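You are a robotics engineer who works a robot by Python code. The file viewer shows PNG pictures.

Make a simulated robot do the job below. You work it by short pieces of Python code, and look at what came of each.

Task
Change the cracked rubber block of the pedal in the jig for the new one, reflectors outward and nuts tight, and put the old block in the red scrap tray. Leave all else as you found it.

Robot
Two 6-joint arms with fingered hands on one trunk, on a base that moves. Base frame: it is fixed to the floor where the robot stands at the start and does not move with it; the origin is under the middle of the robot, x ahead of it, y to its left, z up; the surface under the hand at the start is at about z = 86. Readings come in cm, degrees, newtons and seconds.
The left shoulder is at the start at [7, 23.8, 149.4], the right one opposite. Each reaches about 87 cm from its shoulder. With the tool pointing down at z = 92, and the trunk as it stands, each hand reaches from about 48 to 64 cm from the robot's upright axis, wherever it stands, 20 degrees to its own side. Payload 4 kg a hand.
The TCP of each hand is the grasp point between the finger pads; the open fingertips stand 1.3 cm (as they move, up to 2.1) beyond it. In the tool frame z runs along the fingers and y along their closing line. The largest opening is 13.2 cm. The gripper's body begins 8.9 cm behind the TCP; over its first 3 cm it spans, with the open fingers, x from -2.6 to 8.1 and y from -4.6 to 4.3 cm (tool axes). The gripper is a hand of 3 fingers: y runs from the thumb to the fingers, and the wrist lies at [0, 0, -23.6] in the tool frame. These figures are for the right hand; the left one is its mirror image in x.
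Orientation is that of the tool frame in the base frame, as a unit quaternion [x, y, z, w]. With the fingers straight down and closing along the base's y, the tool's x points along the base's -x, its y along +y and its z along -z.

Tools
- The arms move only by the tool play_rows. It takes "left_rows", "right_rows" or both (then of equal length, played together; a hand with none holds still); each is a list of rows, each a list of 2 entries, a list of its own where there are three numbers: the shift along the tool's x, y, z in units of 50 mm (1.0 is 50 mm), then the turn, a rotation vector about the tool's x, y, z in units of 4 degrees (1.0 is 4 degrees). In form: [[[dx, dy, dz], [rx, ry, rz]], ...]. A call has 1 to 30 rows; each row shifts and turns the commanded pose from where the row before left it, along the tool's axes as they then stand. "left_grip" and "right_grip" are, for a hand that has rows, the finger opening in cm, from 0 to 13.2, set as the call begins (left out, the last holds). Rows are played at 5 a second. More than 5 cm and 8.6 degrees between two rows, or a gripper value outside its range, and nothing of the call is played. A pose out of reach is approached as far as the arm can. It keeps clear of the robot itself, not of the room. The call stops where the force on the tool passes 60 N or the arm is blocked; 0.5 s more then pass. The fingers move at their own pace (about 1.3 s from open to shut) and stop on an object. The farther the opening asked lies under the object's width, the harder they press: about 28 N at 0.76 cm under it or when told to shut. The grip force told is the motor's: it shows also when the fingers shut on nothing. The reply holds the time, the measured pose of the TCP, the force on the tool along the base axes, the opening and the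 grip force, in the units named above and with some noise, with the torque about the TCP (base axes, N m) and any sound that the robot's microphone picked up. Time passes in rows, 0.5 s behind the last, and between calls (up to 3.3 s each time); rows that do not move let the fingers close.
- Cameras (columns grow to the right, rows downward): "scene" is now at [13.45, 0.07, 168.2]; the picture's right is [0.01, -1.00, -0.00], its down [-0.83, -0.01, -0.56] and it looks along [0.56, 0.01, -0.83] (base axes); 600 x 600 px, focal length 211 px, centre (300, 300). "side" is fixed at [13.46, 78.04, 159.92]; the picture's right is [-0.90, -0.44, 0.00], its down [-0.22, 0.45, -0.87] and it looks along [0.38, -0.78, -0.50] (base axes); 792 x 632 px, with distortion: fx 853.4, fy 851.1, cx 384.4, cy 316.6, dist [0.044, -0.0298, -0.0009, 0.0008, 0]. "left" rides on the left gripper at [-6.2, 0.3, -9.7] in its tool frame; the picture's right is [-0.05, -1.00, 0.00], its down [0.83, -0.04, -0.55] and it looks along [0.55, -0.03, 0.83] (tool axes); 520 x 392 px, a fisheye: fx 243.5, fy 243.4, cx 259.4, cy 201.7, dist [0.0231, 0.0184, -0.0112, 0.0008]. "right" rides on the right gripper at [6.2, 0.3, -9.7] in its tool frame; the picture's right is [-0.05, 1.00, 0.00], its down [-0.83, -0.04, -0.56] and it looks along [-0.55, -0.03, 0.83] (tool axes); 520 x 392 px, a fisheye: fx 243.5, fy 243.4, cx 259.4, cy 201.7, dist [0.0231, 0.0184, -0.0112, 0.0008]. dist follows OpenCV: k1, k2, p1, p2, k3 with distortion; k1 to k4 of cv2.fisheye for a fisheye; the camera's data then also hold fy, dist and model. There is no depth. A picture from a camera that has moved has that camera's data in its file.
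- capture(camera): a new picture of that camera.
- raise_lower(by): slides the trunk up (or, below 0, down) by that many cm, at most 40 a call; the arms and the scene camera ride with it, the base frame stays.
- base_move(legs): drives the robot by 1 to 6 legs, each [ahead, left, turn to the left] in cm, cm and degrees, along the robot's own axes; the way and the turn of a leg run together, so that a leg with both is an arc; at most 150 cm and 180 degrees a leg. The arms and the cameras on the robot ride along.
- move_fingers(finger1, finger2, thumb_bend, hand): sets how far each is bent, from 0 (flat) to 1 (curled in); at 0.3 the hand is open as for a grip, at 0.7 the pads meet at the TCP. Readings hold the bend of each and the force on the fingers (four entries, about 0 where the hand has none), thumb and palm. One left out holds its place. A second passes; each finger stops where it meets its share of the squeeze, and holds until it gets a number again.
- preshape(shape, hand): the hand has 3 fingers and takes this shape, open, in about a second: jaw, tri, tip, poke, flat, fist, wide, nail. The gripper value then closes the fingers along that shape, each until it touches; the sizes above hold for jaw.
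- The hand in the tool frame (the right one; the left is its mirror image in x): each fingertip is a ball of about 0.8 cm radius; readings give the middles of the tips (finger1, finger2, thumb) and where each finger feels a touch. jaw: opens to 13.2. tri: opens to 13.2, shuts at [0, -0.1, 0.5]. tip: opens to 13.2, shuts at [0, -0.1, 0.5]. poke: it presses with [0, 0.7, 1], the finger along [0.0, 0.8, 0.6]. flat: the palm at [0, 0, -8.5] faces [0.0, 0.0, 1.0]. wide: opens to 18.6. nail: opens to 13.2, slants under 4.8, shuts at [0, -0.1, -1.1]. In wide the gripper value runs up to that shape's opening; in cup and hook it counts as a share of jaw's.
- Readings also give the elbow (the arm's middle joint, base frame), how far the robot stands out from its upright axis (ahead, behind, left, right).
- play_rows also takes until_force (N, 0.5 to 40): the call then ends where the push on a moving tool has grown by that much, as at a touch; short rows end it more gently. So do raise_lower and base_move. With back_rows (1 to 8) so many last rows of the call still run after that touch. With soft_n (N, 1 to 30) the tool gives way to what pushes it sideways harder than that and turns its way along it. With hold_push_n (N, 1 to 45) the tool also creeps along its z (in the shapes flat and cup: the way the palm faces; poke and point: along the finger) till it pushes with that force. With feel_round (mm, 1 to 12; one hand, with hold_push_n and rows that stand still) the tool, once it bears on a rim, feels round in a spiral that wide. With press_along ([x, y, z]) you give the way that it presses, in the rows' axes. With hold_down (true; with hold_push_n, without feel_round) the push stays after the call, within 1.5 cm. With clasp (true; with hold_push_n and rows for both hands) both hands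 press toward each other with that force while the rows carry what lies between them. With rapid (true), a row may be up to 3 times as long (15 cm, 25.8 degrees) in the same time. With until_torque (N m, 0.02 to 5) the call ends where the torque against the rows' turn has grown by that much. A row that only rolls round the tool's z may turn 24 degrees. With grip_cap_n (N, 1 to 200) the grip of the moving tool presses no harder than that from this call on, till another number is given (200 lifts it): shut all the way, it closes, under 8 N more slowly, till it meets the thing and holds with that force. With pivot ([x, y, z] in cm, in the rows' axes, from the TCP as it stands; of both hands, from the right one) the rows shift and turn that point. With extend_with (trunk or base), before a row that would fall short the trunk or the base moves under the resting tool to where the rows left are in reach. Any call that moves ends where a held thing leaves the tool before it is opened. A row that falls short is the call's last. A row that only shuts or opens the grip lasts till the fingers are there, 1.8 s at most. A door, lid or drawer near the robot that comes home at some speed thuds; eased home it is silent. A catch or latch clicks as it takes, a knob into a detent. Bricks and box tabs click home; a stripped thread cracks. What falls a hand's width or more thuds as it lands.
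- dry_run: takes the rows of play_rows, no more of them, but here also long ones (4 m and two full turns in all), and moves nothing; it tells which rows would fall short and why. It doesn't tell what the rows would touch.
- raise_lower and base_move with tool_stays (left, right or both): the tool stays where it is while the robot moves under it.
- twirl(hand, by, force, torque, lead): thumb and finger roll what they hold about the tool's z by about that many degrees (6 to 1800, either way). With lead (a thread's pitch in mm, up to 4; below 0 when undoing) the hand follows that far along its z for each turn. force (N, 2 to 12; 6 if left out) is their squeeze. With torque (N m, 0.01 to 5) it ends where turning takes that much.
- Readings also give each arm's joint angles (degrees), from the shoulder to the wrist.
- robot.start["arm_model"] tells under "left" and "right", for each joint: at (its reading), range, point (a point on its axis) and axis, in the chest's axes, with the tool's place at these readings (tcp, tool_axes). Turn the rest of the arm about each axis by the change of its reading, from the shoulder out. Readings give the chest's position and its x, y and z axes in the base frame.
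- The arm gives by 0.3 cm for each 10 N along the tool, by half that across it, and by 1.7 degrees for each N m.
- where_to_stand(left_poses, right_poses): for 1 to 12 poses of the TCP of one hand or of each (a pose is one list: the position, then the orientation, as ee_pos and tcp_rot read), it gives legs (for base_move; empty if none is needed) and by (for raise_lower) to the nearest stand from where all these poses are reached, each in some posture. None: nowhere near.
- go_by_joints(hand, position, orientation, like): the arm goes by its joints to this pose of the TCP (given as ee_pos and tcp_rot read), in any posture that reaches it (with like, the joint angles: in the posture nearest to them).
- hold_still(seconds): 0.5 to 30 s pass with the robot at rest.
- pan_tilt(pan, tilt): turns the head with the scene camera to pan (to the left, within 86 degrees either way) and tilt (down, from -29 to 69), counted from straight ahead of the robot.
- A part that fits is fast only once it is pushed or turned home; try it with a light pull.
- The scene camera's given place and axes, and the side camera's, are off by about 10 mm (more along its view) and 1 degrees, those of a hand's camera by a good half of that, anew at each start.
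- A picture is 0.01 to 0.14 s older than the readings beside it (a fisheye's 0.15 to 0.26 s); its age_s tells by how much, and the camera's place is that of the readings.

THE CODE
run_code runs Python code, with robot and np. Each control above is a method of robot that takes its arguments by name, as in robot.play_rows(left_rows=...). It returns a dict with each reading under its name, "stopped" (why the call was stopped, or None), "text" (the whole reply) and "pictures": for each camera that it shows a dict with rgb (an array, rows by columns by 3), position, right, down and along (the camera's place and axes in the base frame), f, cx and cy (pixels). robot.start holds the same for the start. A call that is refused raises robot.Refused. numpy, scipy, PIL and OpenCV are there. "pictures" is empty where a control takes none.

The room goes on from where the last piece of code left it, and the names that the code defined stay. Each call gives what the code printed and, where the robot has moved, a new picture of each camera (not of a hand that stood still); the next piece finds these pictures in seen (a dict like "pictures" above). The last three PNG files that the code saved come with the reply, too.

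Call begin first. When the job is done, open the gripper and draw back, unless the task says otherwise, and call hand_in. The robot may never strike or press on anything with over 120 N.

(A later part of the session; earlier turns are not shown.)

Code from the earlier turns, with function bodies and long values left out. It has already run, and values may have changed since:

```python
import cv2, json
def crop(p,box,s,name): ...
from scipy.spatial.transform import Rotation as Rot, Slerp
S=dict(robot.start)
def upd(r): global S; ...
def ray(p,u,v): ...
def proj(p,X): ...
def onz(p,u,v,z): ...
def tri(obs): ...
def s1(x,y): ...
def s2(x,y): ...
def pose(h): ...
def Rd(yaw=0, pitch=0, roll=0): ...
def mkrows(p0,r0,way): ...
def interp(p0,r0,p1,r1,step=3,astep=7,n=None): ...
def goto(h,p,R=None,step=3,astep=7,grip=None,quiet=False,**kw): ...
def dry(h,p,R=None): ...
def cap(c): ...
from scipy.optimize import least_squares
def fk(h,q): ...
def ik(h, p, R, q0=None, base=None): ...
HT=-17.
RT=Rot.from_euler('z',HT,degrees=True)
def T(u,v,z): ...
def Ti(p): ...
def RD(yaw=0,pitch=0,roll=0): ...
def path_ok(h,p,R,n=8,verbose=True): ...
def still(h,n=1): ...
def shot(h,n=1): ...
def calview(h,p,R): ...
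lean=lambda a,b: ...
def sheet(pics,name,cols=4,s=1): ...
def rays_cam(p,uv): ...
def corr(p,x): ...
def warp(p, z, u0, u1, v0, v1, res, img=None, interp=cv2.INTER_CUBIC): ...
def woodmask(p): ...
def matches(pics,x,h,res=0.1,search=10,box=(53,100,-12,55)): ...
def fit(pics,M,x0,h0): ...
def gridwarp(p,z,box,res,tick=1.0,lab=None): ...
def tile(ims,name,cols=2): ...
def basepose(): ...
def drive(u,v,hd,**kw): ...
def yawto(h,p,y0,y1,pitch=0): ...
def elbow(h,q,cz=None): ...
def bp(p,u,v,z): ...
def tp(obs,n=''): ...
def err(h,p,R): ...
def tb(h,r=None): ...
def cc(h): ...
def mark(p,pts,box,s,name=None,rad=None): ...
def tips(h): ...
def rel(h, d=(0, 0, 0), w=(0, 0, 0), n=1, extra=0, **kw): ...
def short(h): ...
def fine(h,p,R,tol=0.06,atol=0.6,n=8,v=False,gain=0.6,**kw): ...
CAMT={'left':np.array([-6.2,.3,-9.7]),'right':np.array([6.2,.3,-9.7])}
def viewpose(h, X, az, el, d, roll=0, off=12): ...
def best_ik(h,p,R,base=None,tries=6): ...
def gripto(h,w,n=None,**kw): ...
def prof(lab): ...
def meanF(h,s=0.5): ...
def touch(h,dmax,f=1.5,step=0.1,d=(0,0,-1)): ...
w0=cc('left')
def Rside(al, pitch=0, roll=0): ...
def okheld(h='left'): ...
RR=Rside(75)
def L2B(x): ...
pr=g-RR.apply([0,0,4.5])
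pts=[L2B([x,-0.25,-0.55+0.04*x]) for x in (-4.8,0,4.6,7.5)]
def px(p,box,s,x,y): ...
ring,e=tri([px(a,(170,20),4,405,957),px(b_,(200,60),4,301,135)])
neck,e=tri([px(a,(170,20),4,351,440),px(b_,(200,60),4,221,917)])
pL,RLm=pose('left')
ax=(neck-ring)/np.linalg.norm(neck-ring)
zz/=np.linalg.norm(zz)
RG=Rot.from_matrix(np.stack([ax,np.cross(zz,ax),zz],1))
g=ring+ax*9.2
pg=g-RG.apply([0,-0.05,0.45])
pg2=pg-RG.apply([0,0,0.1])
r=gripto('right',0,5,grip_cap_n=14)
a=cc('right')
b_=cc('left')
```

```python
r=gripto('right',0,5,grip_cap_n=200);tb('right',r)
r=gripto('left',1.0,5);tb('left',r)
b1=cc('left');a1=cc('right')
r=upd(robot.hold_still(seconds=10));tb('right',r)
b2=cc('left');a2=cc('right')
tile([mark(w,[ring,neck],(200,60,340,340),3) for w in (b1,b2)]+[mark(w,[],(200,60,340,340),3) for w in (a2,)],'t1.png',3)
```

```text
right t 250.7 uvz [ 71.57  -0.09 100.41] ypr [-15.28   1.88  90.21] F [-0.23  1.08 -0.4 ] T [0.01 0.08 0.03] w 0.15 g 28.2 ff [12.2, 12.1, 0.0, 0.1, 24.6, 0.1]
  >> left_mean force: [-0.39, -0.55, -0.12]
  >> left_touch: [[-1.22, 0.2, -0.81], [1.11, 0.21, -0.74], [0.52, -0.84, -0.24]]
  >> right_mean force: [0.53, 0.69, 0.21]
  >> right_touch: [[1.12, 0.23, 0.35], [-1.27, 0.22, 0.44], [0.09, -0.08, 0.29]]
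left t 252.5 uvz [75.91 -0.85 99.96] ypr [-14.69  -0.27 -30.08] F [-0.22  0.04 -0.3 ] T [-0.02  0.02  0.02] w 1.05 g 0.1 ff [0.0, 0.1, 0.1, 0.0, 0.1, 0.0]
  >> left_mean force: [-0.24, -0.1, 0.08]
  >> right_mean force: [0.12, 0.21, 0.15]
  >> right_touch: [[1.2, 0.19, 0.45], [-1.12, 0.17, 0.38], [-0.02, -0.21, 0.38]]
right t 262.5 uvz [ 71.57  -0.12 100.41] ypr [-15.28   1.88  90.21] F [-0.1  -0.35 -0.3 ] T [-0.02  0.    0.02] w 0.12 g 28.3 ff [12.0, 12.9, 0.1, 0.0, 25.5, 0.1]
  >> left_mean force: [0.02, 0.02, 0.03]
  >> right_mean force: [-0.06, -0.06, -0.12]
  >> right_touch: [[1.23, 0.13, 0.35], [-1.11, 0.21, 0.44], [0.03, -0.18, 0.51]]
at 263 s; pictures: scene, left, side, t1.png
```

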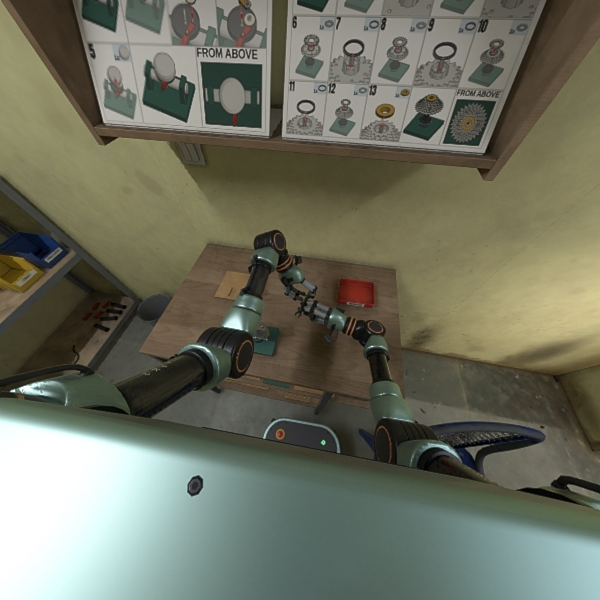

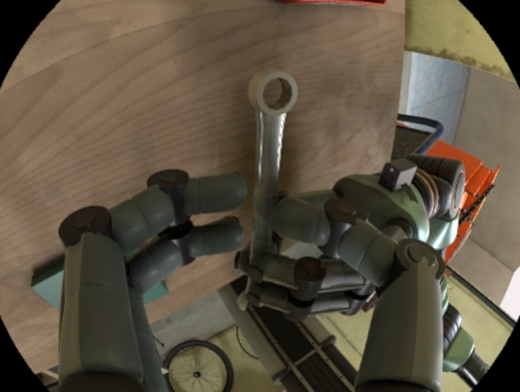

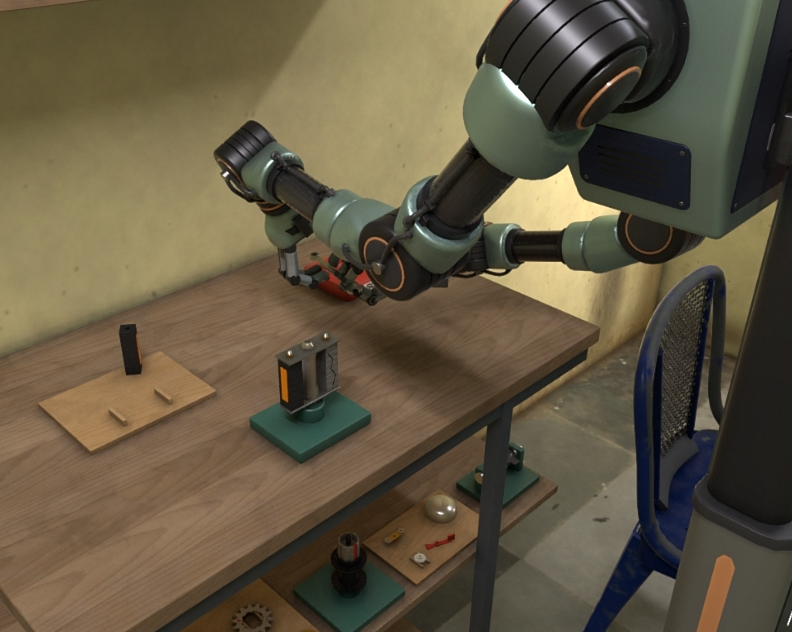

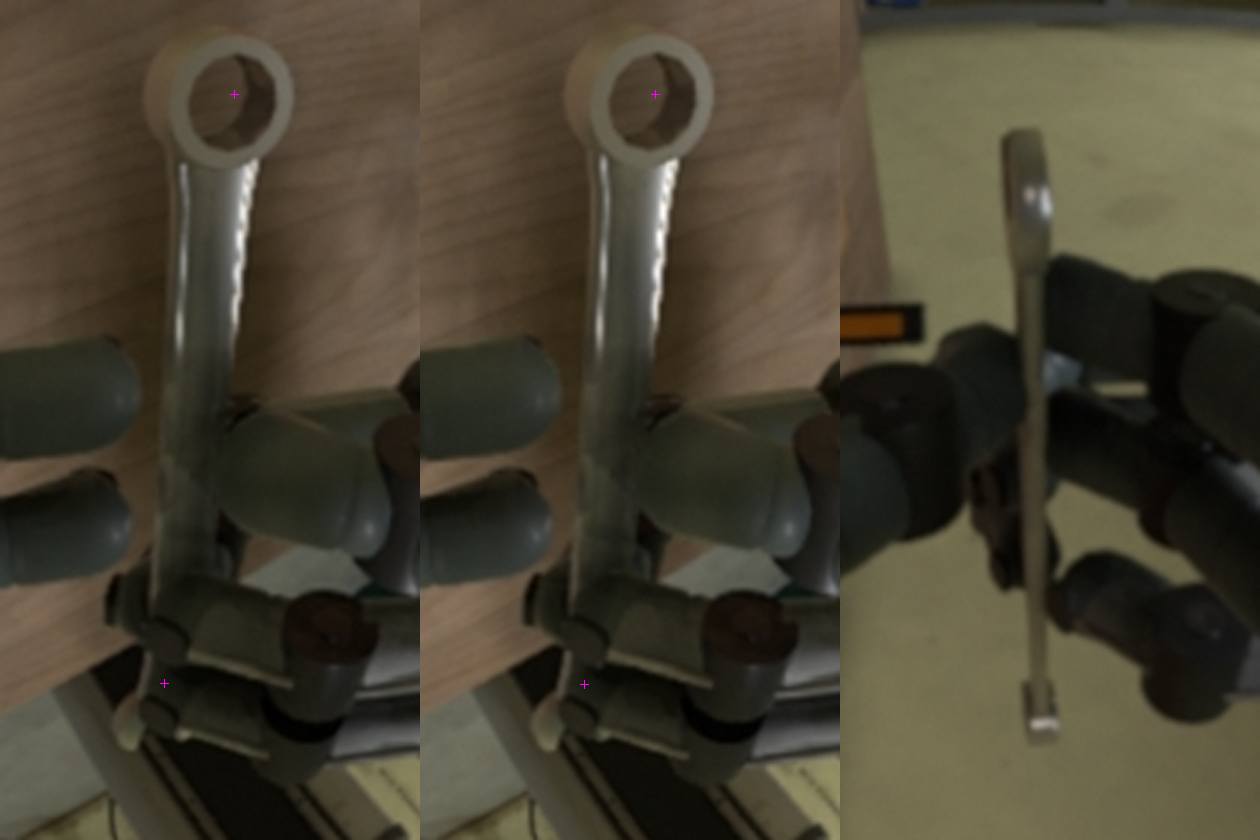

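```python
HO=dict(left=pose('left'),right=pose('right'),base=basepose(),chest=S['chest position'][2],img=b2)
gripto('left',2.6)
pL,RLm=pose('left')
r=goto('left',pL-RLm.apply([0,0,5]),RLm,step=1,until_force=3)
gripto('left',9)
# camera above the ring, tool leaning so its fingers stay clear
def campose(h,C,R):return C-R.apply(CAMT[h])
Rv=RD(-70)*Rot.from_euler('y',10,degrees=True)
C=ring+np.array([0,0,14]);pv=campose('left',C,Rv);print(Ti(pv),Ti(Rv.apply([0,0,1])))
if path_ok('left',pv,Rv)<0.5:goto('left',pv,Rv)
upd(robot.hold_still(seconds=.5))
a=cc('right');b_=cc('left')
tile([gridwarp(b_,ring[2]+0.4,(66,83,-6,5),0.02)],'t1.png',1)
```

```text
left t 266.5 uvz [ 76.63   1.44 104.28] ypr [-15.15  -0.18 -29.97] F [ 0.01 -0.73  0.3 ] T [-0.01 -0.03 -0.01] w 2.59 g 0.0 ff [0.0, 0.0, 0.1, 0.1, 0.0, 0.0]
  >> right_touch: [[1.15, 0.22, 0.38], [-1.12, 0.23, 0.35], [0.0, -0.17, 0.43]]
[ 77.71   5.14 106.22] [-0.06  0.16 -0.98]
ik [  38.84  -21.18    0.     68.81  -26.92 -113.24   24.51] 0.41
left t 269.9 uvz [ 77.14   2.86 104.95] ypr [-37.37  -0.65 -16.88] F [-0.32 -0.31 -0.2 ] T [-0.04 -0.02 -0.04] w 8.92 g 0.0 ff [0.0, 0.0, 0.0, 0.0, 0.0, 0.0]
  >> left hand out of reach, approached as far as the arm can: row 5 (row 5: joint 5 at its end (1 is at the shoulder); short by 0.5 cm and 7.0 degrees)
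  >> right_touch: [[1.24, 0.14, 0.35], [-1.13, 0.17, 0.35], [-0.02, -0.2, 0.28]]
at 270 s; pictures: scene, left, side, t1.png
```

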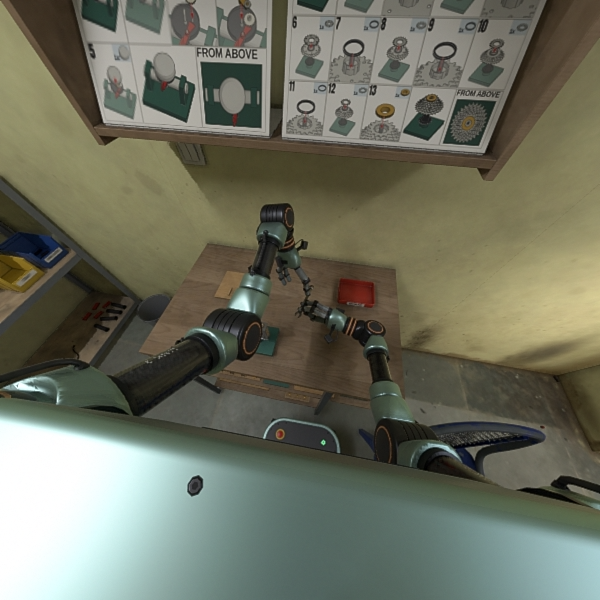

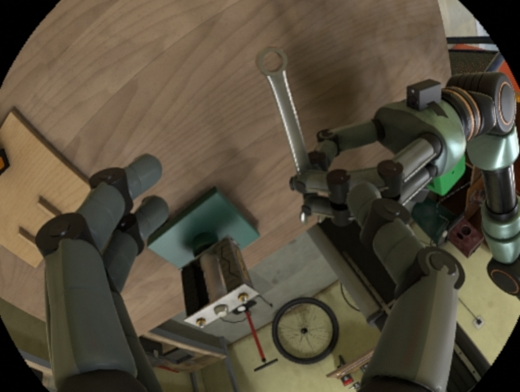

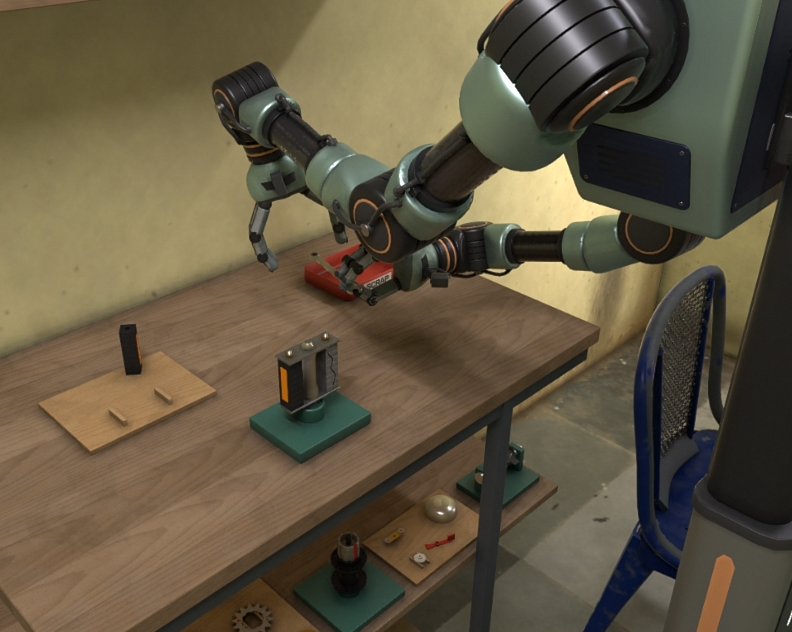

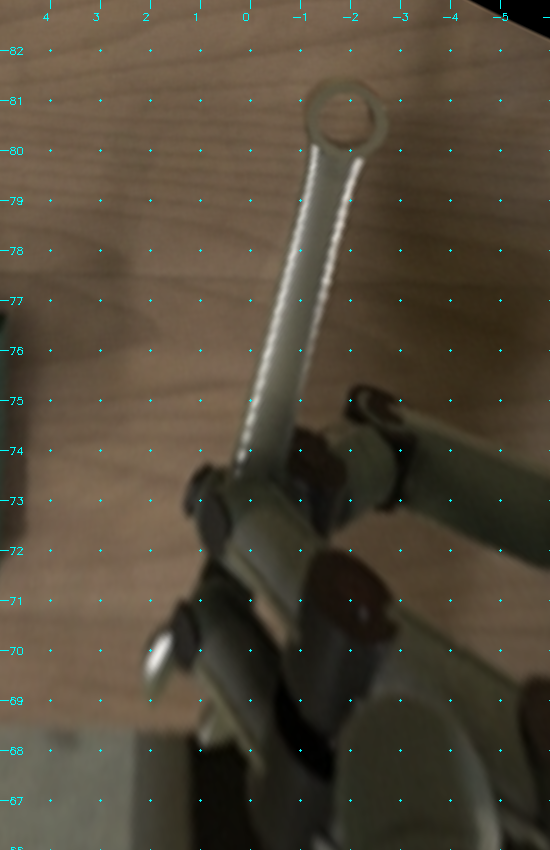

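```python
pR,RRm=pose('right')
ring,e=tri([bp(b_,80.65,-1.92,ring[2]+0.4)[:1]+tuple(proj(b_,T(80.65,-1.92,ring[2]+0.4))[0]),px(b2,(200,60),3,231,101)]);print('top',Ti(ring),e,RRm.inv().apply(ring-pR))
print(Ti(b_['position']))
def circ(c,n,r,k=60):
    n=np.array(n,float)/np.linalg.norm(n);e1=np.cross(n,[1,0,0.01]);e1/=np.linalg.norm(e1);e2=np.cross(n,e1);t=np.linspace(0,2*np.pi,k)
    return c+r*(np.outer(np.cos(t),e1)+np.outer(np.sin(t),e2))
def over(p,curves,center,half,s,cols=None):
    uv=np.round(proj(p,center)[0]).astype(int);x0,y0=uv-half
    im=cv2.copyMakeBorder(np.asarray(p['rgb']).astype(np.uint8),200,200,200,200,0)[y0+200:y0+200+2*half,x0+200:x0+200+2*half]
    im=cv2.resize(im,None,fx=s,fy=s,interpolation=cv2.INTER_CUBIC)
    for i,cv in enumerate(curves):
        q=(proj(p,cv)-[x0,y0]+.5)*s-.5
        col=(cols or [(255,0,255),(0,255,255),(255,255,0),(0,255,0),(255,0,0)]*4)[i]
        for pt in q[::1]:cv2.circle(im,(int(round(pt[0])),int(round(pt[1]))),1,col,-1)
    return im
ims=[]
for roll in (-4,0,4):
    n=RRm.apply(Rot.from_euler('x',roll,degrees=True).apply([0,1,0]))
    cs=[circ(ring,n,.8,36),circ(ring-n*.8,n,.8,36),circ(ring,n,.56,24),circ(ring-n*.8,n,.56,24)]
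    ims+=[over(b_,cs,ring,22,9),over(b2,cs,ring,36,5.5),over(a,cs,ring,22,9)]
tile(ims,'t1.png',3)
```

```text
top [ 80.55  -2.06 100.63] [0.02, 0.02] [-9.17 -0.07  0.5 ]
[ 83.79   1.72 113.66]
at 270 s; pictures: t1.png
```

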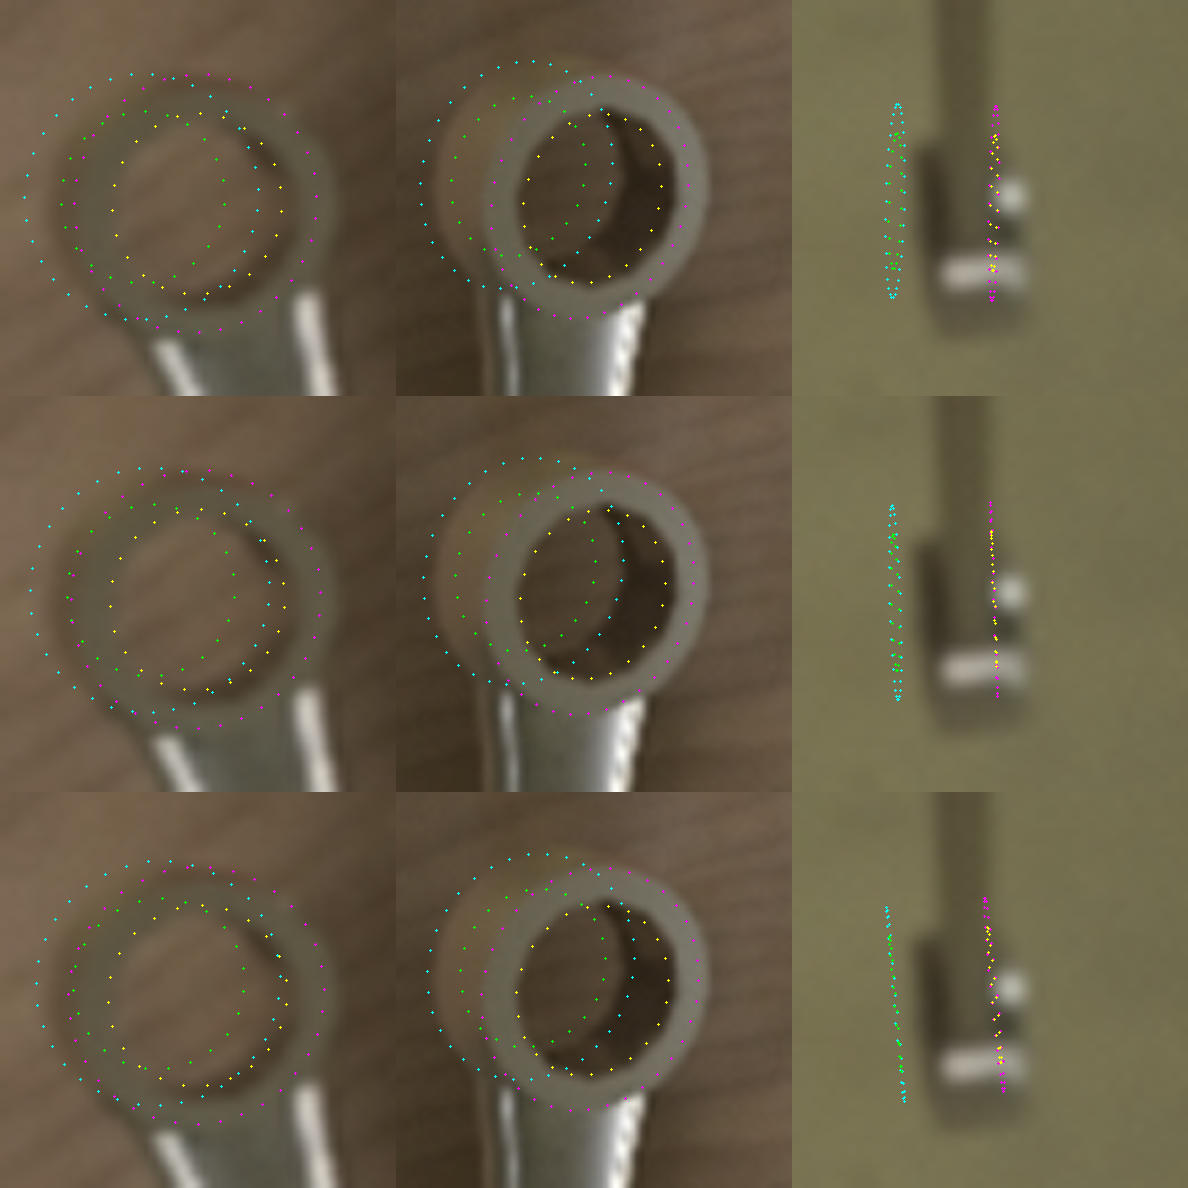

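```python
WR=dict(c=np.array([-9.25,-0.27,0.47]),g=np.array([0,0.0,0.42]),roll=7.)
def Wframe():
    x=WR['g']-WR['c'];x=x/np.linalg.norm(x)
    n=np.array([0,np.cos(np.radians(WR['roll'])),np.sin(np.radians(WR['roll']))]);n=n-x*(n@x);n/=np.linalg.norm(n)
    return Rot.from_matrix(np.stack([x,np.cross(n,x),n],1))
def Wpose(uvz,beta):
    R=RT*Rot.from_euler('z',beta,degrees=True)*Wframe().inv()
    return T(*uvz)-R.apply(WR['c']),R
def Wnow():
    p,R=pose('right');F=RT.inv()*R*Wframe();e=F.as_euler('ZYX',degrees=True)
    return Ti(p+R.apply(WR['c'])),e%np.array([360,1e9,1e9])*[1,0,0]+e*[0,1,1]
print(Wnow())
NL=np.array([63.55,18.2,99.1]);NR=np.array([63.38,11.95,99.1])
for bu,bv,bh,cz in [(10,10,0,143),(10,14,0,143),(12,14,0,137),(12,8,10,143),(14,4,15,143)]:
    bb=T(bu,bv,0);base=(bb[0],bb[1],HT+bh,cz);print('base',bu,bv,bh,cz)
    for N in (NL,NR):
      for beta in (160,180,205):
        p,R=Wpose(N,beta);q,e=ik('right',p,R,[10,0,0,70,90,-70,-110],base);print('  ',N[1],beta,q,round(e,2))
    Rv=RD(-90)*Rot.from_euler('y',-12,degrees=True)
    for N in (NL,NR):
        pv=campose('left',T(*N)+[0,0,15],Rv);q,e=ik('left',pv,Rv,[30,0,0,70,0,-100,0],base);print('   L',Ti(pv),q,round(e,2))
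```

```text
(array([ 80.62,  -2.1 , 100.44]), array([165.03,   0.21,   6.81]))
base 10 10 0 143
   18.2 160 [  -0.21  -15.17    0.     63.98   92.37  -68.63 -122.1 ] 0.0
   18.2 180 [  14.85   -8.33    0.     47.33   90.24  -87.36 -119.47] 0.0
   18.2 205 [  40.58   -4.88    0.     10.74   78.66 -103.32 -129.98] 2.59
   11.95 160 [  -1.89   -7.99    0.     68.41   97.7   -71.58 -118.86] 0.0
   11.95 180 [  13.26   -1.91    0.     50.7    94.98  -91.59 -117.49] 0.0
   11.95 205 [  40.53    0.54    0.     10.74   79.29 -109.12 -131.12] 2.36
   L [ 63.25  22.25 103.32] [  26.26  -10.56    0.     87.77    2.73 -113.58    5.78] 0.0
   L [ 63.08  16.   103.32] [  26.46  -19.87    0.     84.68   -6.25 -110.71    6.59] 0.0
base 10 14 0 143
   18.2 160 [  -1.2   -10.64    0.     66.93   95.61  -70.57 -119.85] 0.0
   18.2 180 [  13.91   -4.25    0.     49.55   93.2   -90.1  -118.1 ] 0.0
   18.2 205 [  40.62   -1.41    0.     10.74   79.1  -107.03 -130.64] 2.45
   11.95 160 [  -2.25   -3.07    0.     69.58  101.93  -73.21 -117.7 ] 0.0
   11.95 180 [  13.29    2.31    0.     50.63   98.26  -94.25 -117.23] 0.0
   11.95 205 [  40.54    4.07    0.     10.74   79.61 -112.35 -131.82] 2.46
   L [ 63.25  22.25 103.32] [  26.53  -16.56    0.     85.77   -3.08 -111.84    6.22] 0.0
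   L [ 63.08  16.   103.32] [  28.3   -23.      0.     79.79   -7.   -108.55    8.71] 0.85
base 12 14 0 137
   18.2 160 [  -9.59  -13.68    0.     86.77   88.18  -71.22 -107.49] 0.0
   18.2 180 [   4.04   -5.34    0.     74.05   91.81  -89.67 -103.45] 0.0
   18.2 205 [  29.46   -2.28    0.     38.43   86.   -113.71 -112.54] 0.0
   11.95 160 [ -10.12   -3.96    0.     89.05   97.3   -71.57 -105.63] 0.0
   11.95 180 [   3.63    2.91    0.     74.79   99.76  -91.85 -102.9 ] 0.0
   11.95 205 [  24.53    4.31    0.     47.14   92.24 -115.   -108.46] 1.28
   L [ 63.25  22.25 103.32] [  22.75  -23.      0.     98.92  -12.35 -115.      2.5 ] 2.74
   L [ 63.08  16.   103.32] [  28.07  -23.      0.     88.92   -3.67 -115.      9.04] 3.03
base 12 8 10 143
   18.2 160 [  -8.66  -11.74    0.     74.28   99.39  -62.94 -123.  ] 0.0
   18.2 180 [   3.01   -3.46    0.     63.66   97.5   -81.87 -116.29] 0.0
   18.2 205 [  32.72    0.61    0.     19.51   86.81 -106.48 -128.85] 0.0
   11.95 160 [ -11.36   -3.77    0.     78.42  106.11  -64.8  -120.89] 0.0
   11.95 180 [   0.6     3.85    0.     66.38  104.03  -84.84 -115.41] 0.0
   11.95 205 [  27.94    6.34    0.     27.28   90.35 -111.7  -125.82] 0.0
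   L [ 63.25  22.25 103.32] [  27.96  -20.55    0.     81.96   -6.5  -111.55   -2.38] 0.0
   L [ 63.08  16.   103.32] [  30.51  -23.      0.     74.85   -2.67 -109.56    1.43] 2.6
base 14 4 15 143
   18.2 160 [ -12.46  -14.37    0.     76.88  100.3   -59.14 -126.33] 0.0
   18.2 180 [  -2.34   -4.99    0.     69.46   98.    -77.07 -116.86] 0.0
   18.2 205 [  19.52    0.51    0.     41.69   91.94 -102.23 -119.5 ] 0.0
   11.95 160 [ -16.05   -6.5     0.     82.01  106.75  -60.79 -123.99] 0.0
   11.95 180 [  -5.67    2.6     0.     73.16  104.99  -79.44 -116.  ] 0.0
   11.95 205 [  15.65    6.69    0.     46.62   96.77 -106.4  -118.07] 0.0
   L [ 63.25  22.25 103.32] [  27.57  -21.19    0.     82.33   -7.27 -112.58   -7.36] 0.0
   L [ 63.08  16.   103.32] [  29.47  -23.      0.     76.2    -2.08 -111.31   -3.51] 3.0
at 270 s; pictures: none, as the robot has not moved
```

```python
def Lview(uvz,hh=11,lean_=30,fwd=0):
    R=lean(fwd,-lean_)*RD(-180)
    return campose('left',T(*uvz)+[0,0,hh],R),R
pv,Rv=Lview(NR);print(Ti(pv),Ti(Rv.apply([0,0,1])))
goto('left',T(78,10,106),RD(-60)*Rot.from_euler('x',10,degrees=True),grip=2.5)
goto('left',T(79,14,106),lean(0,-15)*RD(-150))
goto('left',T(80,10,107),Rv)
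p,R=Wpose((76,-14,104),175)
if path_ok('right',p,R)<0.5:goto('right',p,R,step=2)
drive(10,8,0)
tb('left');tb('right')
```

```text
[ 69.58   7.36 101.55] [ 0.   -0.5  -0.87]
left t 271.1 uvz [ 77.21   3.32 104.85] ypr [-38.87  -0.33 -16.58] F [ 0.38  0.12 -0.4 ] T [-0.02  0.02 -0.05] w 6.11 g 0.1 ff [0.0, 0.0, 0.0, 0.0, 0.0, 0.0]
  >> left hand out of reach, approached as far as the arm can: row 1 (row 1: joint 5 at its end (1 is at the shoulder); short by 1.5 cm and 4.0 degrees)
  >> right_touch: [[1.16, 0.17, 0.37], [-1.16, 0.23, 0.37], [0.04, -0.19, 0.29]]
left t 275.6 uvz [ 79.09  14.06 106.06] ypr [-150.86    7.21   13.12] F [-0.51 -0.05 -0.7 ] T [-0.03  0.01  0.01] w 2.57 g 0.0 ff [0.0, 0.1, 0.0, 0.0, 0.0, 0.1]
  >> right_touch: [[1.17, 0.18, 0.43], [-1.13, 0.05, 0.35], [-0.02, -0.19, 0.29]]
left t 277.0 uvz [ 80.09   9.87 107.08] ypr [-179.88   -0.06   29.64] F [ 0.57 -0.14  0.5 ] T [ 0.04  0.02 -0.03] w 2.57 g 0.0 ff [0.0, 0.1, 0.1, 0.1, 0.0, 0.0]
  >> right_touch: [[1.2, 0.25, 0.39], [-1.03, 0.14, 0.4], [0.03, -0.17, 0.22]]
ik [   8.2     8.97    0.     65.61  106.39  -90.56 -107.57] 0.0
right t 279.2 uvz [ 66.88 -13.62 104.13] ypr [-5.4   1.73 96.71] F [ 0.04  0.22 -0.5 ] T [0.04 0.03 0.01] w 0.15 g 28.1 ff [12.4, 13.6, 0.0, 0.1, 26.3, 0.0]
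  >> right_touch: [[1.2, 0.22, 0.44], [-1.12, 0.12, 0.33], [-0.06, -0.2, 0.4]]
base [10.21  7.6   0.  ] None chest [11.99, 4.53, 143.51]
left t 281.2 uvz [ 69.18  23.59 107.17] ypr [-179.6     0.19   30.01] F [ 0.79  0.14 -0.1 ] T [-0.01  0.01 -0.03] w 2.57 g 0.1 ff [0.0, 0.0, 0.0, 0.0, 0.0, 0.0]
right t 281.2 uvz [ 56.05  -0.12 104.04] ypr [-5.41  1.92 96.58] F [ 0.44 -0.07 -0.1 ] T [-0.02 -0.01 -0.02] w 0.14 g 28.2 ff [12.6, 13.4, 0.1, 0.0, 26.5, 0.1]
at 281 s; pictures: scene, right, left, side
```

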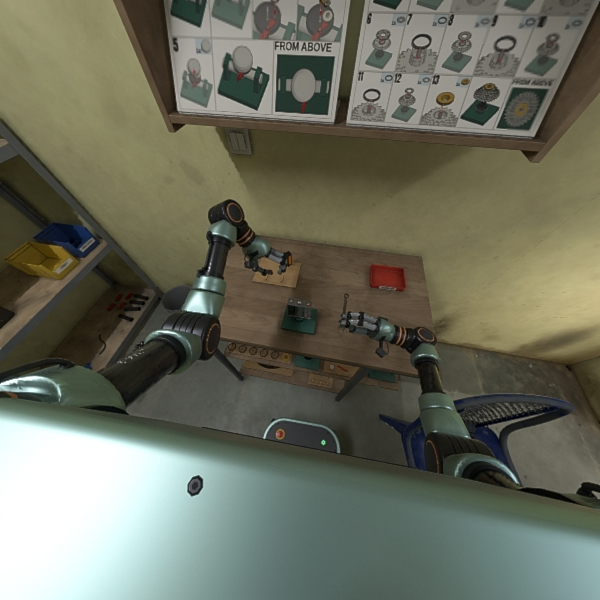

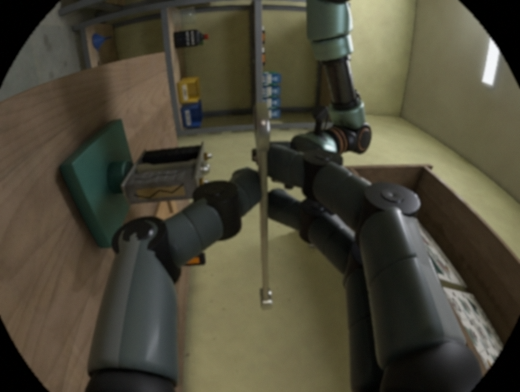

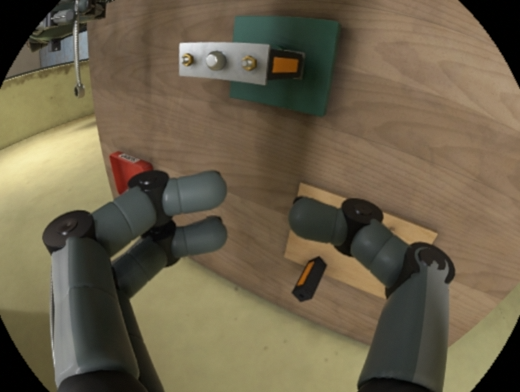

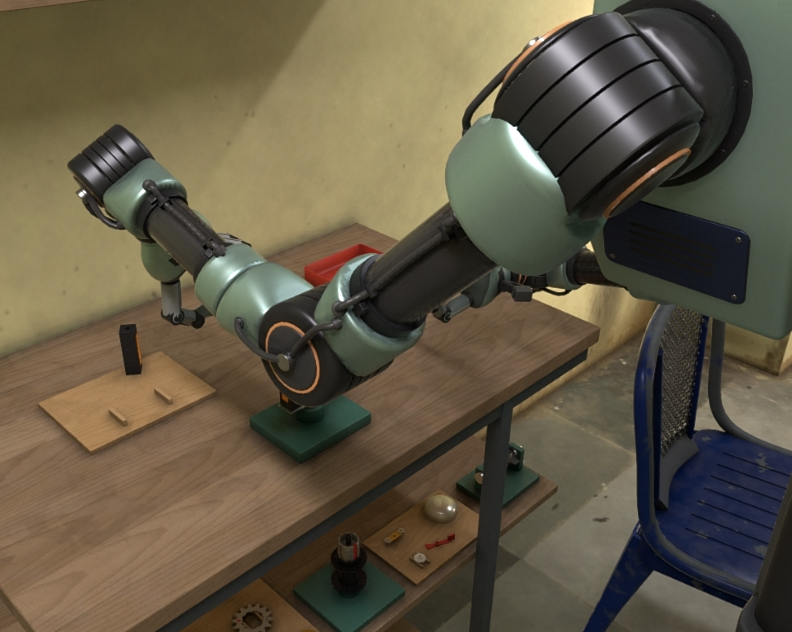

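```python
def guard(h,p,R,**kw):
    if path_ok(h,p,R,verbose=False)>0.5:print('not reachable');return None
    return goto(h,p,R,until_force=kw.pop('until_force',6),**kw)
TOP={}
for nm,N in (('L',NL),('R',NR)):
    pv,Rv=Lview(N,11,30,5)
    guard('left',pv,Rv,step=2,quiet=True)
    upd(robot.hold_still(seconds=.5));TOP[nm]=cc('left');print(Ti(TOP[nm]['position']));tb('left')
tile([gridwarp(TOP['L'],99.2,(61.5,65.5,13.5,20),0.01,0.5),gridwarp(TOP['R'],99.2,(61.5,65.5,10,16.5),0.01,0.5)],'t1.png',2)
```

```text
[ 63.75  17.97 109.68]
left t 287.2 uvz [ 70.53  13.77 102.  ] ypr [-179.9    -4.98   29.64] F [0.08 0.76 1.2 ] T [0. 0. 0.] w 2.57 g 0.1 ff [0.0, 0.1, 0.1, 0.0, 0.0, 0.0]
[ 63.5   11.78 109.81]
left t 290.6 uvz [ 70.3    7.56 102.16] ypr [-179.88   -5.05   30.11] F [ 0.02 -0.41 -0.4 ] T [ 0.   -0.01  0.02] w 2.57 g 0.0 ff [0.1, 0.0, 0.1, 0.0, 0.0, 0.1]
at 291 s; pictures: scene, left, side, t1.png
```

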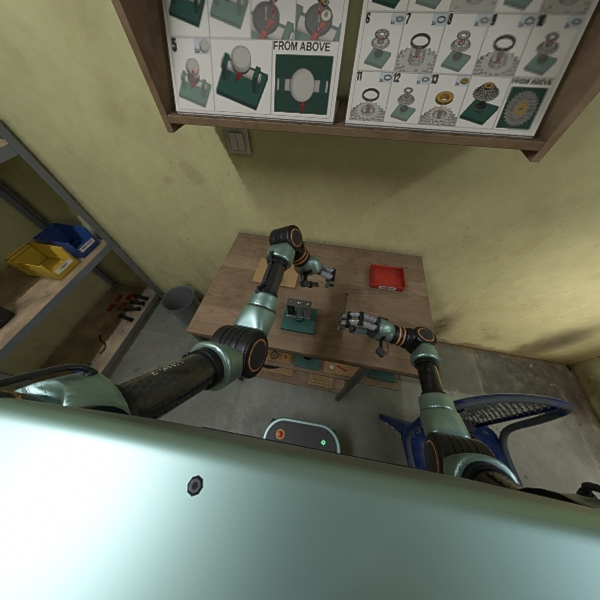

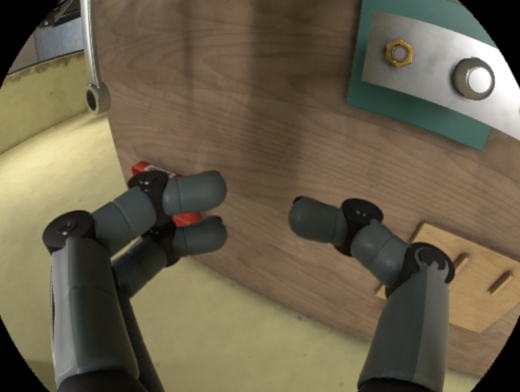

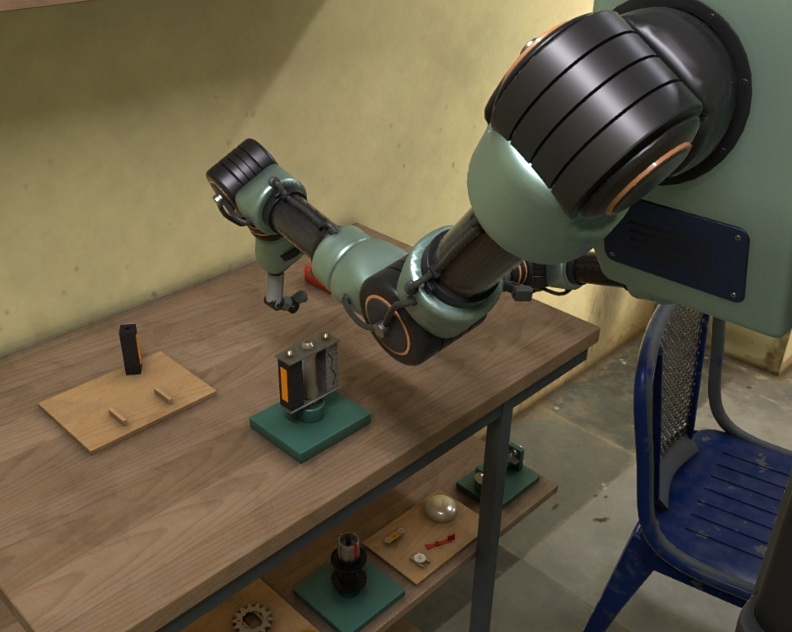

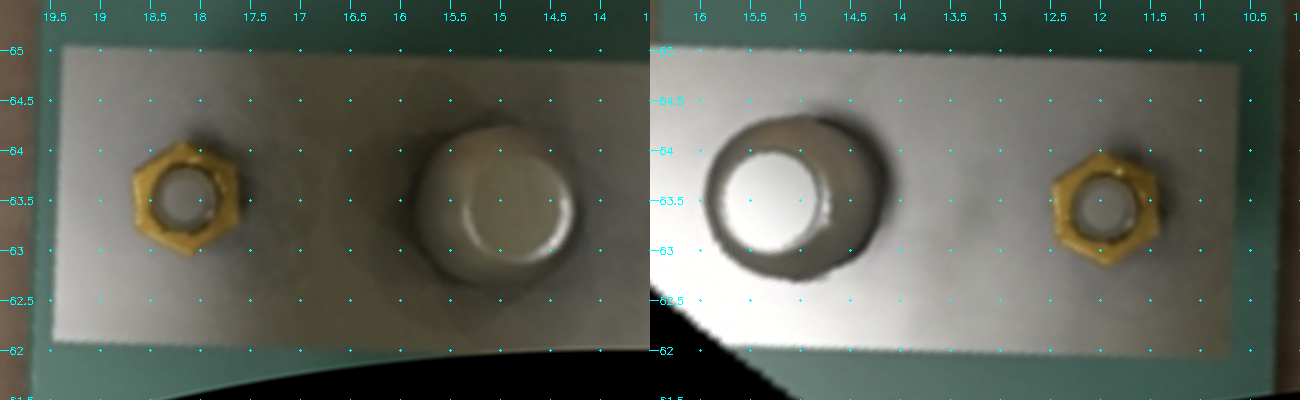

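```python
NL[:2]=[63.53,18.14];NR[:2]=[63.42,11.94]
def polar(p,c,z,r0,r1,nr=40,na=360,img=None):
    a=np.radians(np.arange(na)*360/na);r=np.linspace(r0,r1,nr)
    X=RT.apply(np.stack([(c[0]+np.outer(r,np.cos(a))).ravel(),(c[1]+np.outer(r,np.sin(a))).ravel(),np.full(nr*na,z)],1))
    uv=proj(p,X).reshape(nr,na,2).astype(np.float32)
    return cv2.remap(np.asarray(p['rgb']).astype(np.float32) if img is None else img,uv[...,0],uv[...,1],cv2.INTER_CUBIC),r
def hexfit(p,c,z):
    # centre and corner azimuth of a brass nut
    im=np.asarray(p['rgb']).astype(np.float32);f=(im[...,0]-im[...,2])/(im.sum(2)+30)*3
    c=np.array(c[:2],float)
    for it in range(4):
        P_,r=polar(p,c,z,0.42,0.75,img=f);prof=np.clip((P_-0.15)/0.45,0,1).sum(0)*(r[1]-r[0])+r[0];F=np.fft.rfft(prof)/180
        c=c+[F[1].real,-F[1].imag]
    return c,round(-np.degrees(np.angle(F[6]))/6,1),round(abs(F[6]),3),round(F[0].real/2,3)
print(hexfit(TOP['L'],NL,99.2),hexfit(TOP['R'],NR,99.2))
g0=gridwarp(w0,88.45,(81.5,84.5,32.5,36.5),0.006,0.5)
p,R=Wpose((NR[0],NR[1],101.3),180)
guard('right',p+[0,0,1.5],R,step=2,quiet=True);guard('right',p,R,step=0.5)
upd(robot.hold_still(seconds=.5));print(Wnow())
a=cc('right');b_=cc('left')
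tile([g0,gridwarp(b_,101.65,(61.5,64.8,10,14),0.006,0.5)],'t1.png',2)
mark(a,[T(*NR)],(210,230,310,330),8,'t2.png')
```

```text
(array([63.54, 18.11]), np.float64(4.2), np.float64(0.021), np.float64(0.566)) (array([63.43, 11.92]), np.float64(4.4), np.float64(0.022), np.float64(0.567))
right t 297.0 uvz [ 54.32  11.35 101.21] ypr [-0.85  1.31 97.34] F [-0.35  0.1  -0.7 ] T [0.04 0.02 0.01] w 0.13 g 28.1 ff [12.9, 12.5, 0.1, 0.1, 26.0, 0.0]
  >> right_touch: [[1.18, 0.28, 0.36], [-1.16, 0.1, 0.35], [0.01, -0.17, 0.29]]
(array([ 63.57,  11.71, 101.23]), array([179.66,  -0.3 ,  -0.26]))
at 298 s; pictures: scene, right, side, t1.png, t2.png
```

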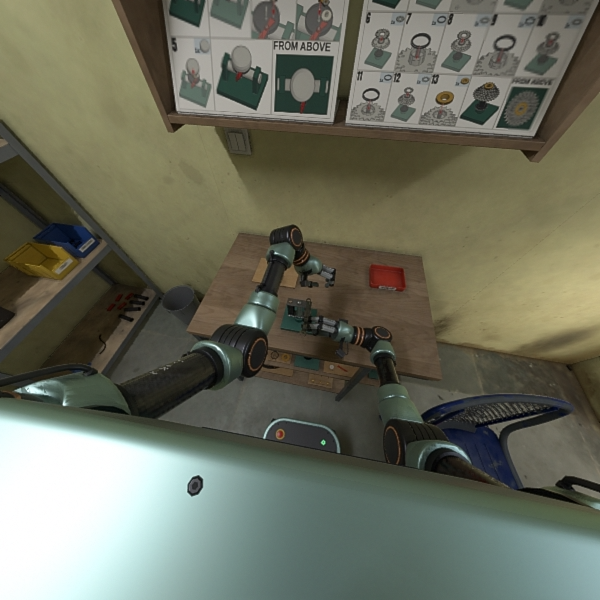

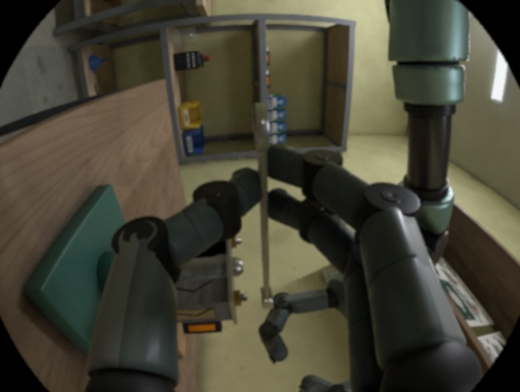

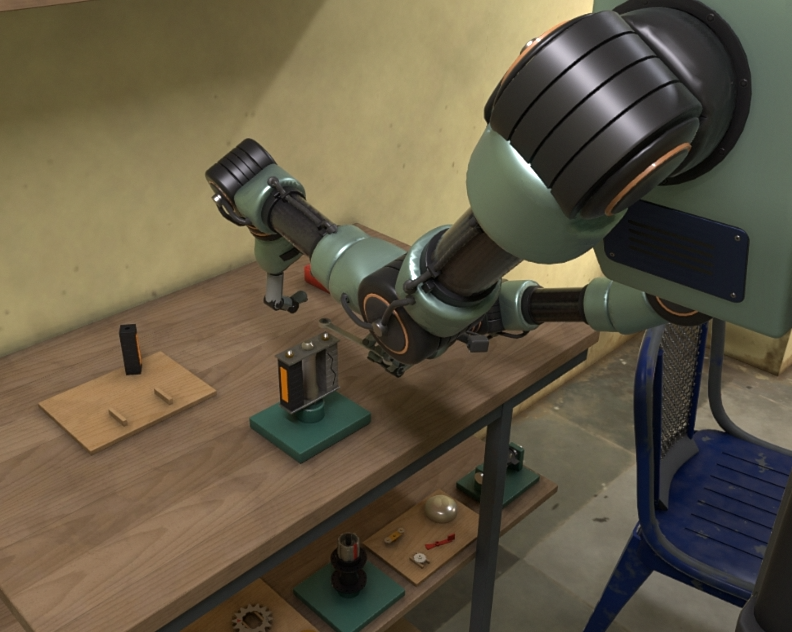

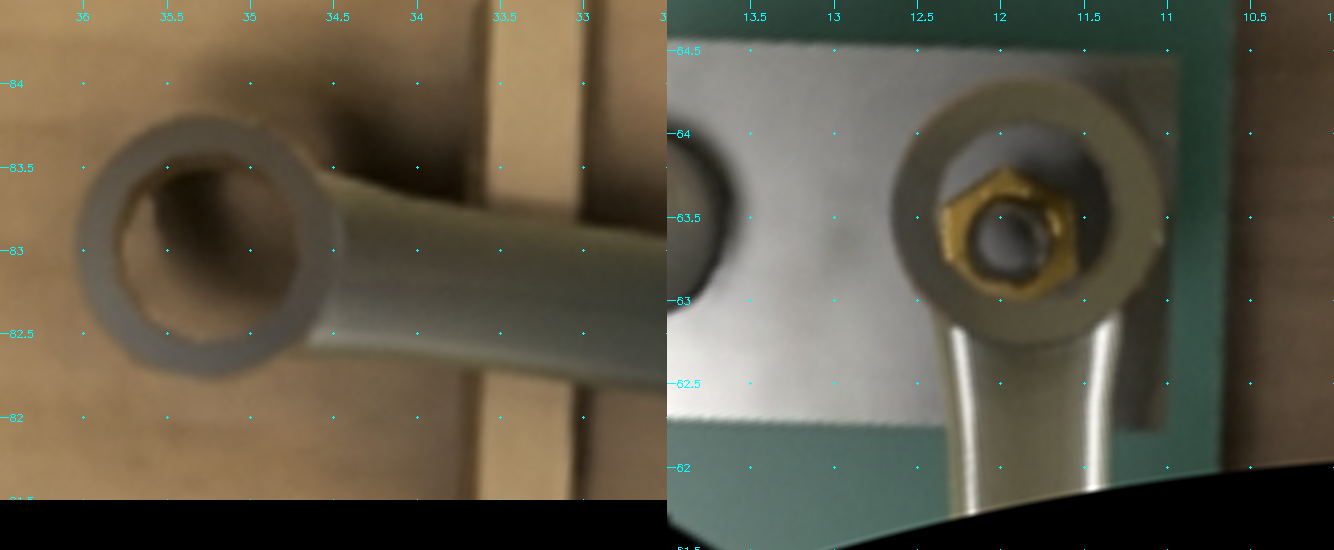

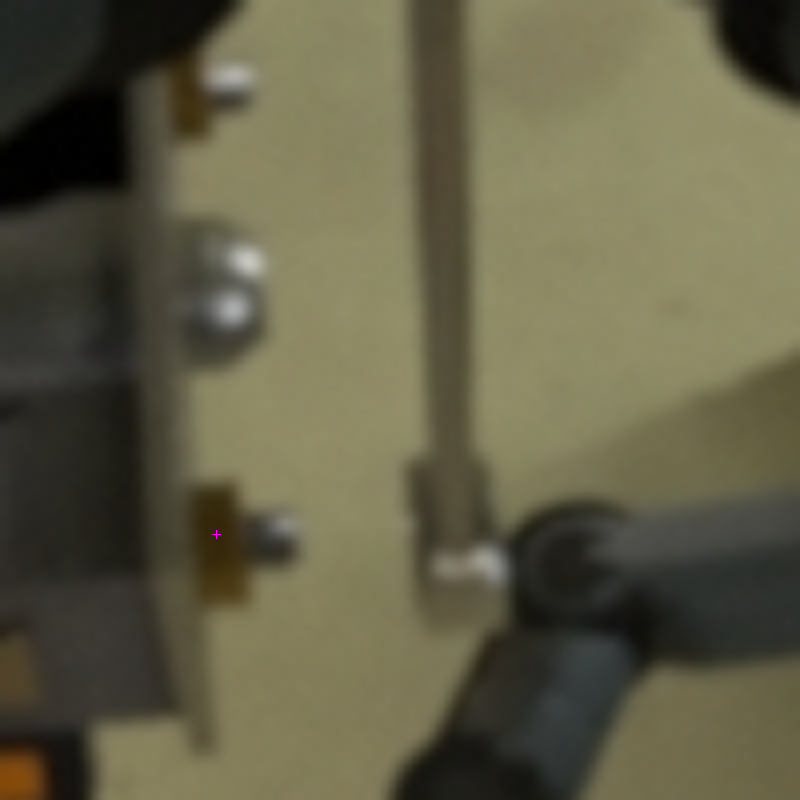

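```python
def edgeprof(p,c,z,r0,r1):
    P_,r=polar(p,c,z,r0,r1,nr=60)
    g=np.linalg.norm(np.gradient(cv2.GaussianBlur(P_,(0,0),1.0),axis=0),axis=2)**2
    return (g*r[:,None]).sum(0)/g.sum(0),P_
ims=[]
for p,c,z,shank in ((w0,(83.02,35.24),88.45,-98.5),(b_,(63.53,11.84),101.65,180)):
    pr_,P_=edgeprof(p,c,z,0.44,0.68)
    F=np.fft.rfft(pr_-pr_.mean())/180
    print(pr_.mean().round(3),np.round(abs(F[1:26])*1000).tolist(),'corner az rel shank',(-np.degrees(np.angle(F[12]))/12-shank)%30)
    ims.append(cv2.resize(np.clip(P_,0,255).astype(np.uint8),(1440,240)))
tile(ims,'t1.png',1)
```

```text
0.541 [14.0, 6.0, 3.0, 4.0, 8.0, 6.0, 7.0, 5.0, 1.0, 4.0, 3.0, 5.0, 2.0, 2.0, 2.0, 1.0, 3.0, 3.0, 1.0, 3.0, 0.0, 1.0, 2.0, 1.0, 1.0] corner az rel shank 28.770341308123378
0.52 [19.0, 8.0, 10.0, 8.0, 9.0, 1.0, 1.0, 7.0, 3.0, 3.0, 2.0, 4.0, 2.0, 2.0, 2.0, 3.0, 1.0, 1.0, 2.0, 2.0, 2.0, 1.0, 1.0, 1.0, 0.0] corner az rel shank 28.38004746681557
at 298 s; pictures: t1.png
```

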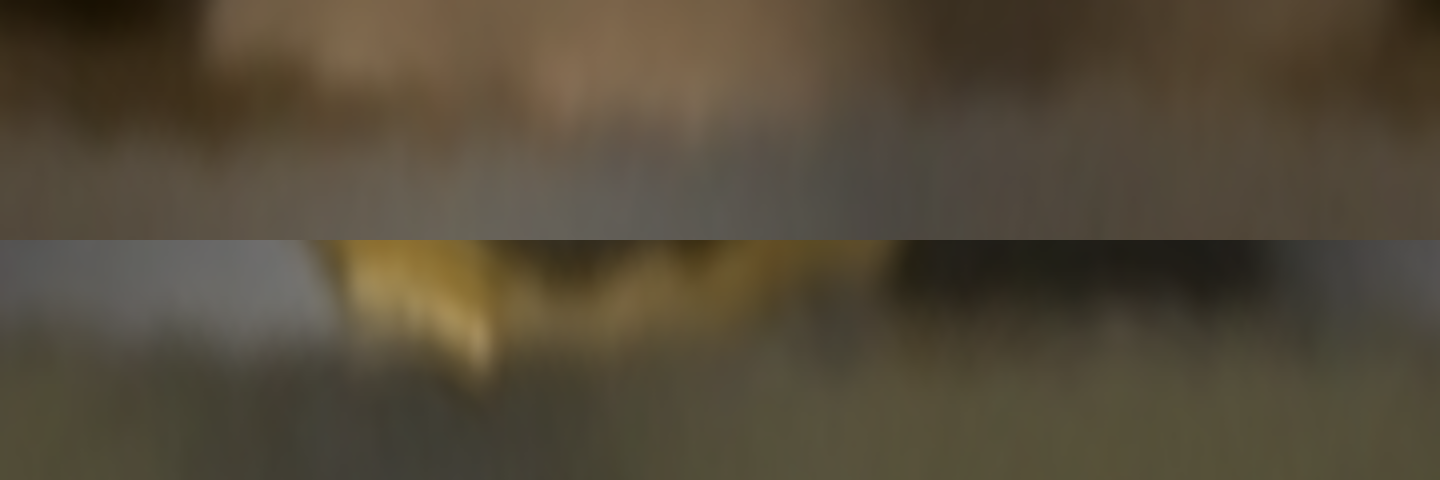

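```python
def ringfit(p,c,z,beta,r=0.81):
    c=np.array(c[:2],float)
    for it in range(4):
        P_,rr=polar(p,c,z,r-0.16,r+0.16,nr=48)
        g=np.linalg.norm(np.gradient(cv2.GaussianBlur(P_,(0,0),2.0),axis=0),axis=2)
        e=rr[g[3:-3].argmax(0)+3];a=np.radians(np.arange(360));m=np.cos(a-np.radians(beta))<0.6
        s=least_squares(lambda y:(y[0]*np.cos(a)+y[1]*np.sin(a)+y[2]-e)[m],[0,0,r],loss='cauchy',f_scale=0.015)
        c=c+s.x[:2]
    return c,round(s.x[2],3),round(float(np.median(abs(s.fun))),3)
WOFF=np.array([-0.04,0.13,0.0])
def wgo(uvz,beta,tol=0.05,n=8,**kw):
    tgt=np.array(uvz)-WOFF
    p,R=Wpose(tgt,beta)
    if err('right',p,R)[0]>0.5 or err('right',p,R)[1]>2:
        r=guard('right',p,R,step=1,astep=4,quiet=True,until_force=kw.get('until_force',3))
        if r is None or r['stopped']:return
    for i in range(n):
        c,e=Wnow();d=tgt-c
        da=np.array([(beta-e[0]+180)%360-180,-e[1],-e[2]])
        if np.hypot(*d[:2])<tol and abs(d[2])<0.12 and abs(da).max()<0.9:break
        p0,r0=pose('right')
        w=(R*r0.inv()).as_rotvec()*(0.7 if abs(da).max()>0.7 else 0)
        r1=Rot.from_rotvec(w)*r0
        p1=T(*(c+d*0.6))-r1.apply(WR['c'])
        r=upd(robot.play_rows(right_rows=mkrows(p0,r0,[(p1,r1)]),**kw))
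        if r['stopped']:print(r['stopped']);break
    c,e=Wnow();print('ring',c+WOFF,e,'tries',i)
def wlook(N,name='t1.png'):
    upd(robot.hold_still(seconds=.5));a=cc('right');b=cc('left');c,e=Wnow();c=c+WOFF
    f=ringfit(b,c,c[2]+0.35,e[0]);print('ring model',c,e,'seen',f,'F',Ti(S['right_mean force']))
    g=gridwarp(b,c[2]+0.35,(N[0]-1.6,N[0]+1.6,N[1]-1.6,N[1]+1.6),0.006,0.5)
    cv2.circle(g,(int((N[1]+1.6-f[0][1])/.006),int((N[0]+1.6-f[0][0])/.006)),int(f[1]/.006),(255,0,255),1)
    tile([g,np.rot90(over(a,[],T(*N),30,9),1)],name,2)
    return f[0]-c[:2]
print(ringfit(b_,(63.53,11.84),101.58,180))
NR[:2]=[63.43,11.93];NL[:2]=[63.54,18.12]
print(path_ok('right',*Wpose((NR[0],NR[1],101.3),154.5)))
wgo((NR[0],NR[1],101.2),154.5,tol=0.2)
wgo((NR[0],NR[1],100.5),154.5)
print(wlook(NR))
```

```text
(array([63.52, 11.84]), np.float64(0.819), 0.005)
ik [  -6.47  -14.03    0.     75.1    93.61  -65.43 -118.47] 0.0
3.34753317823637e-12
ring [ 63.46  11.95 101.29] [162.61   0.17  -0.26] tries 7
ring [ 63.46  11.95 101.29] [162.61   0.17  -0.26] tries 7
ring model [ 63.46  11.95 101.29] [162.61   0.17  -0.26] seen (array([63.6 , 11.84]), np.float64(0.82), 0.007) F [ 0.27 -0.28 -0.02]
[ 0.13 -0.11]
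at 305 s; pictures: scene, right, side, t1.png
```

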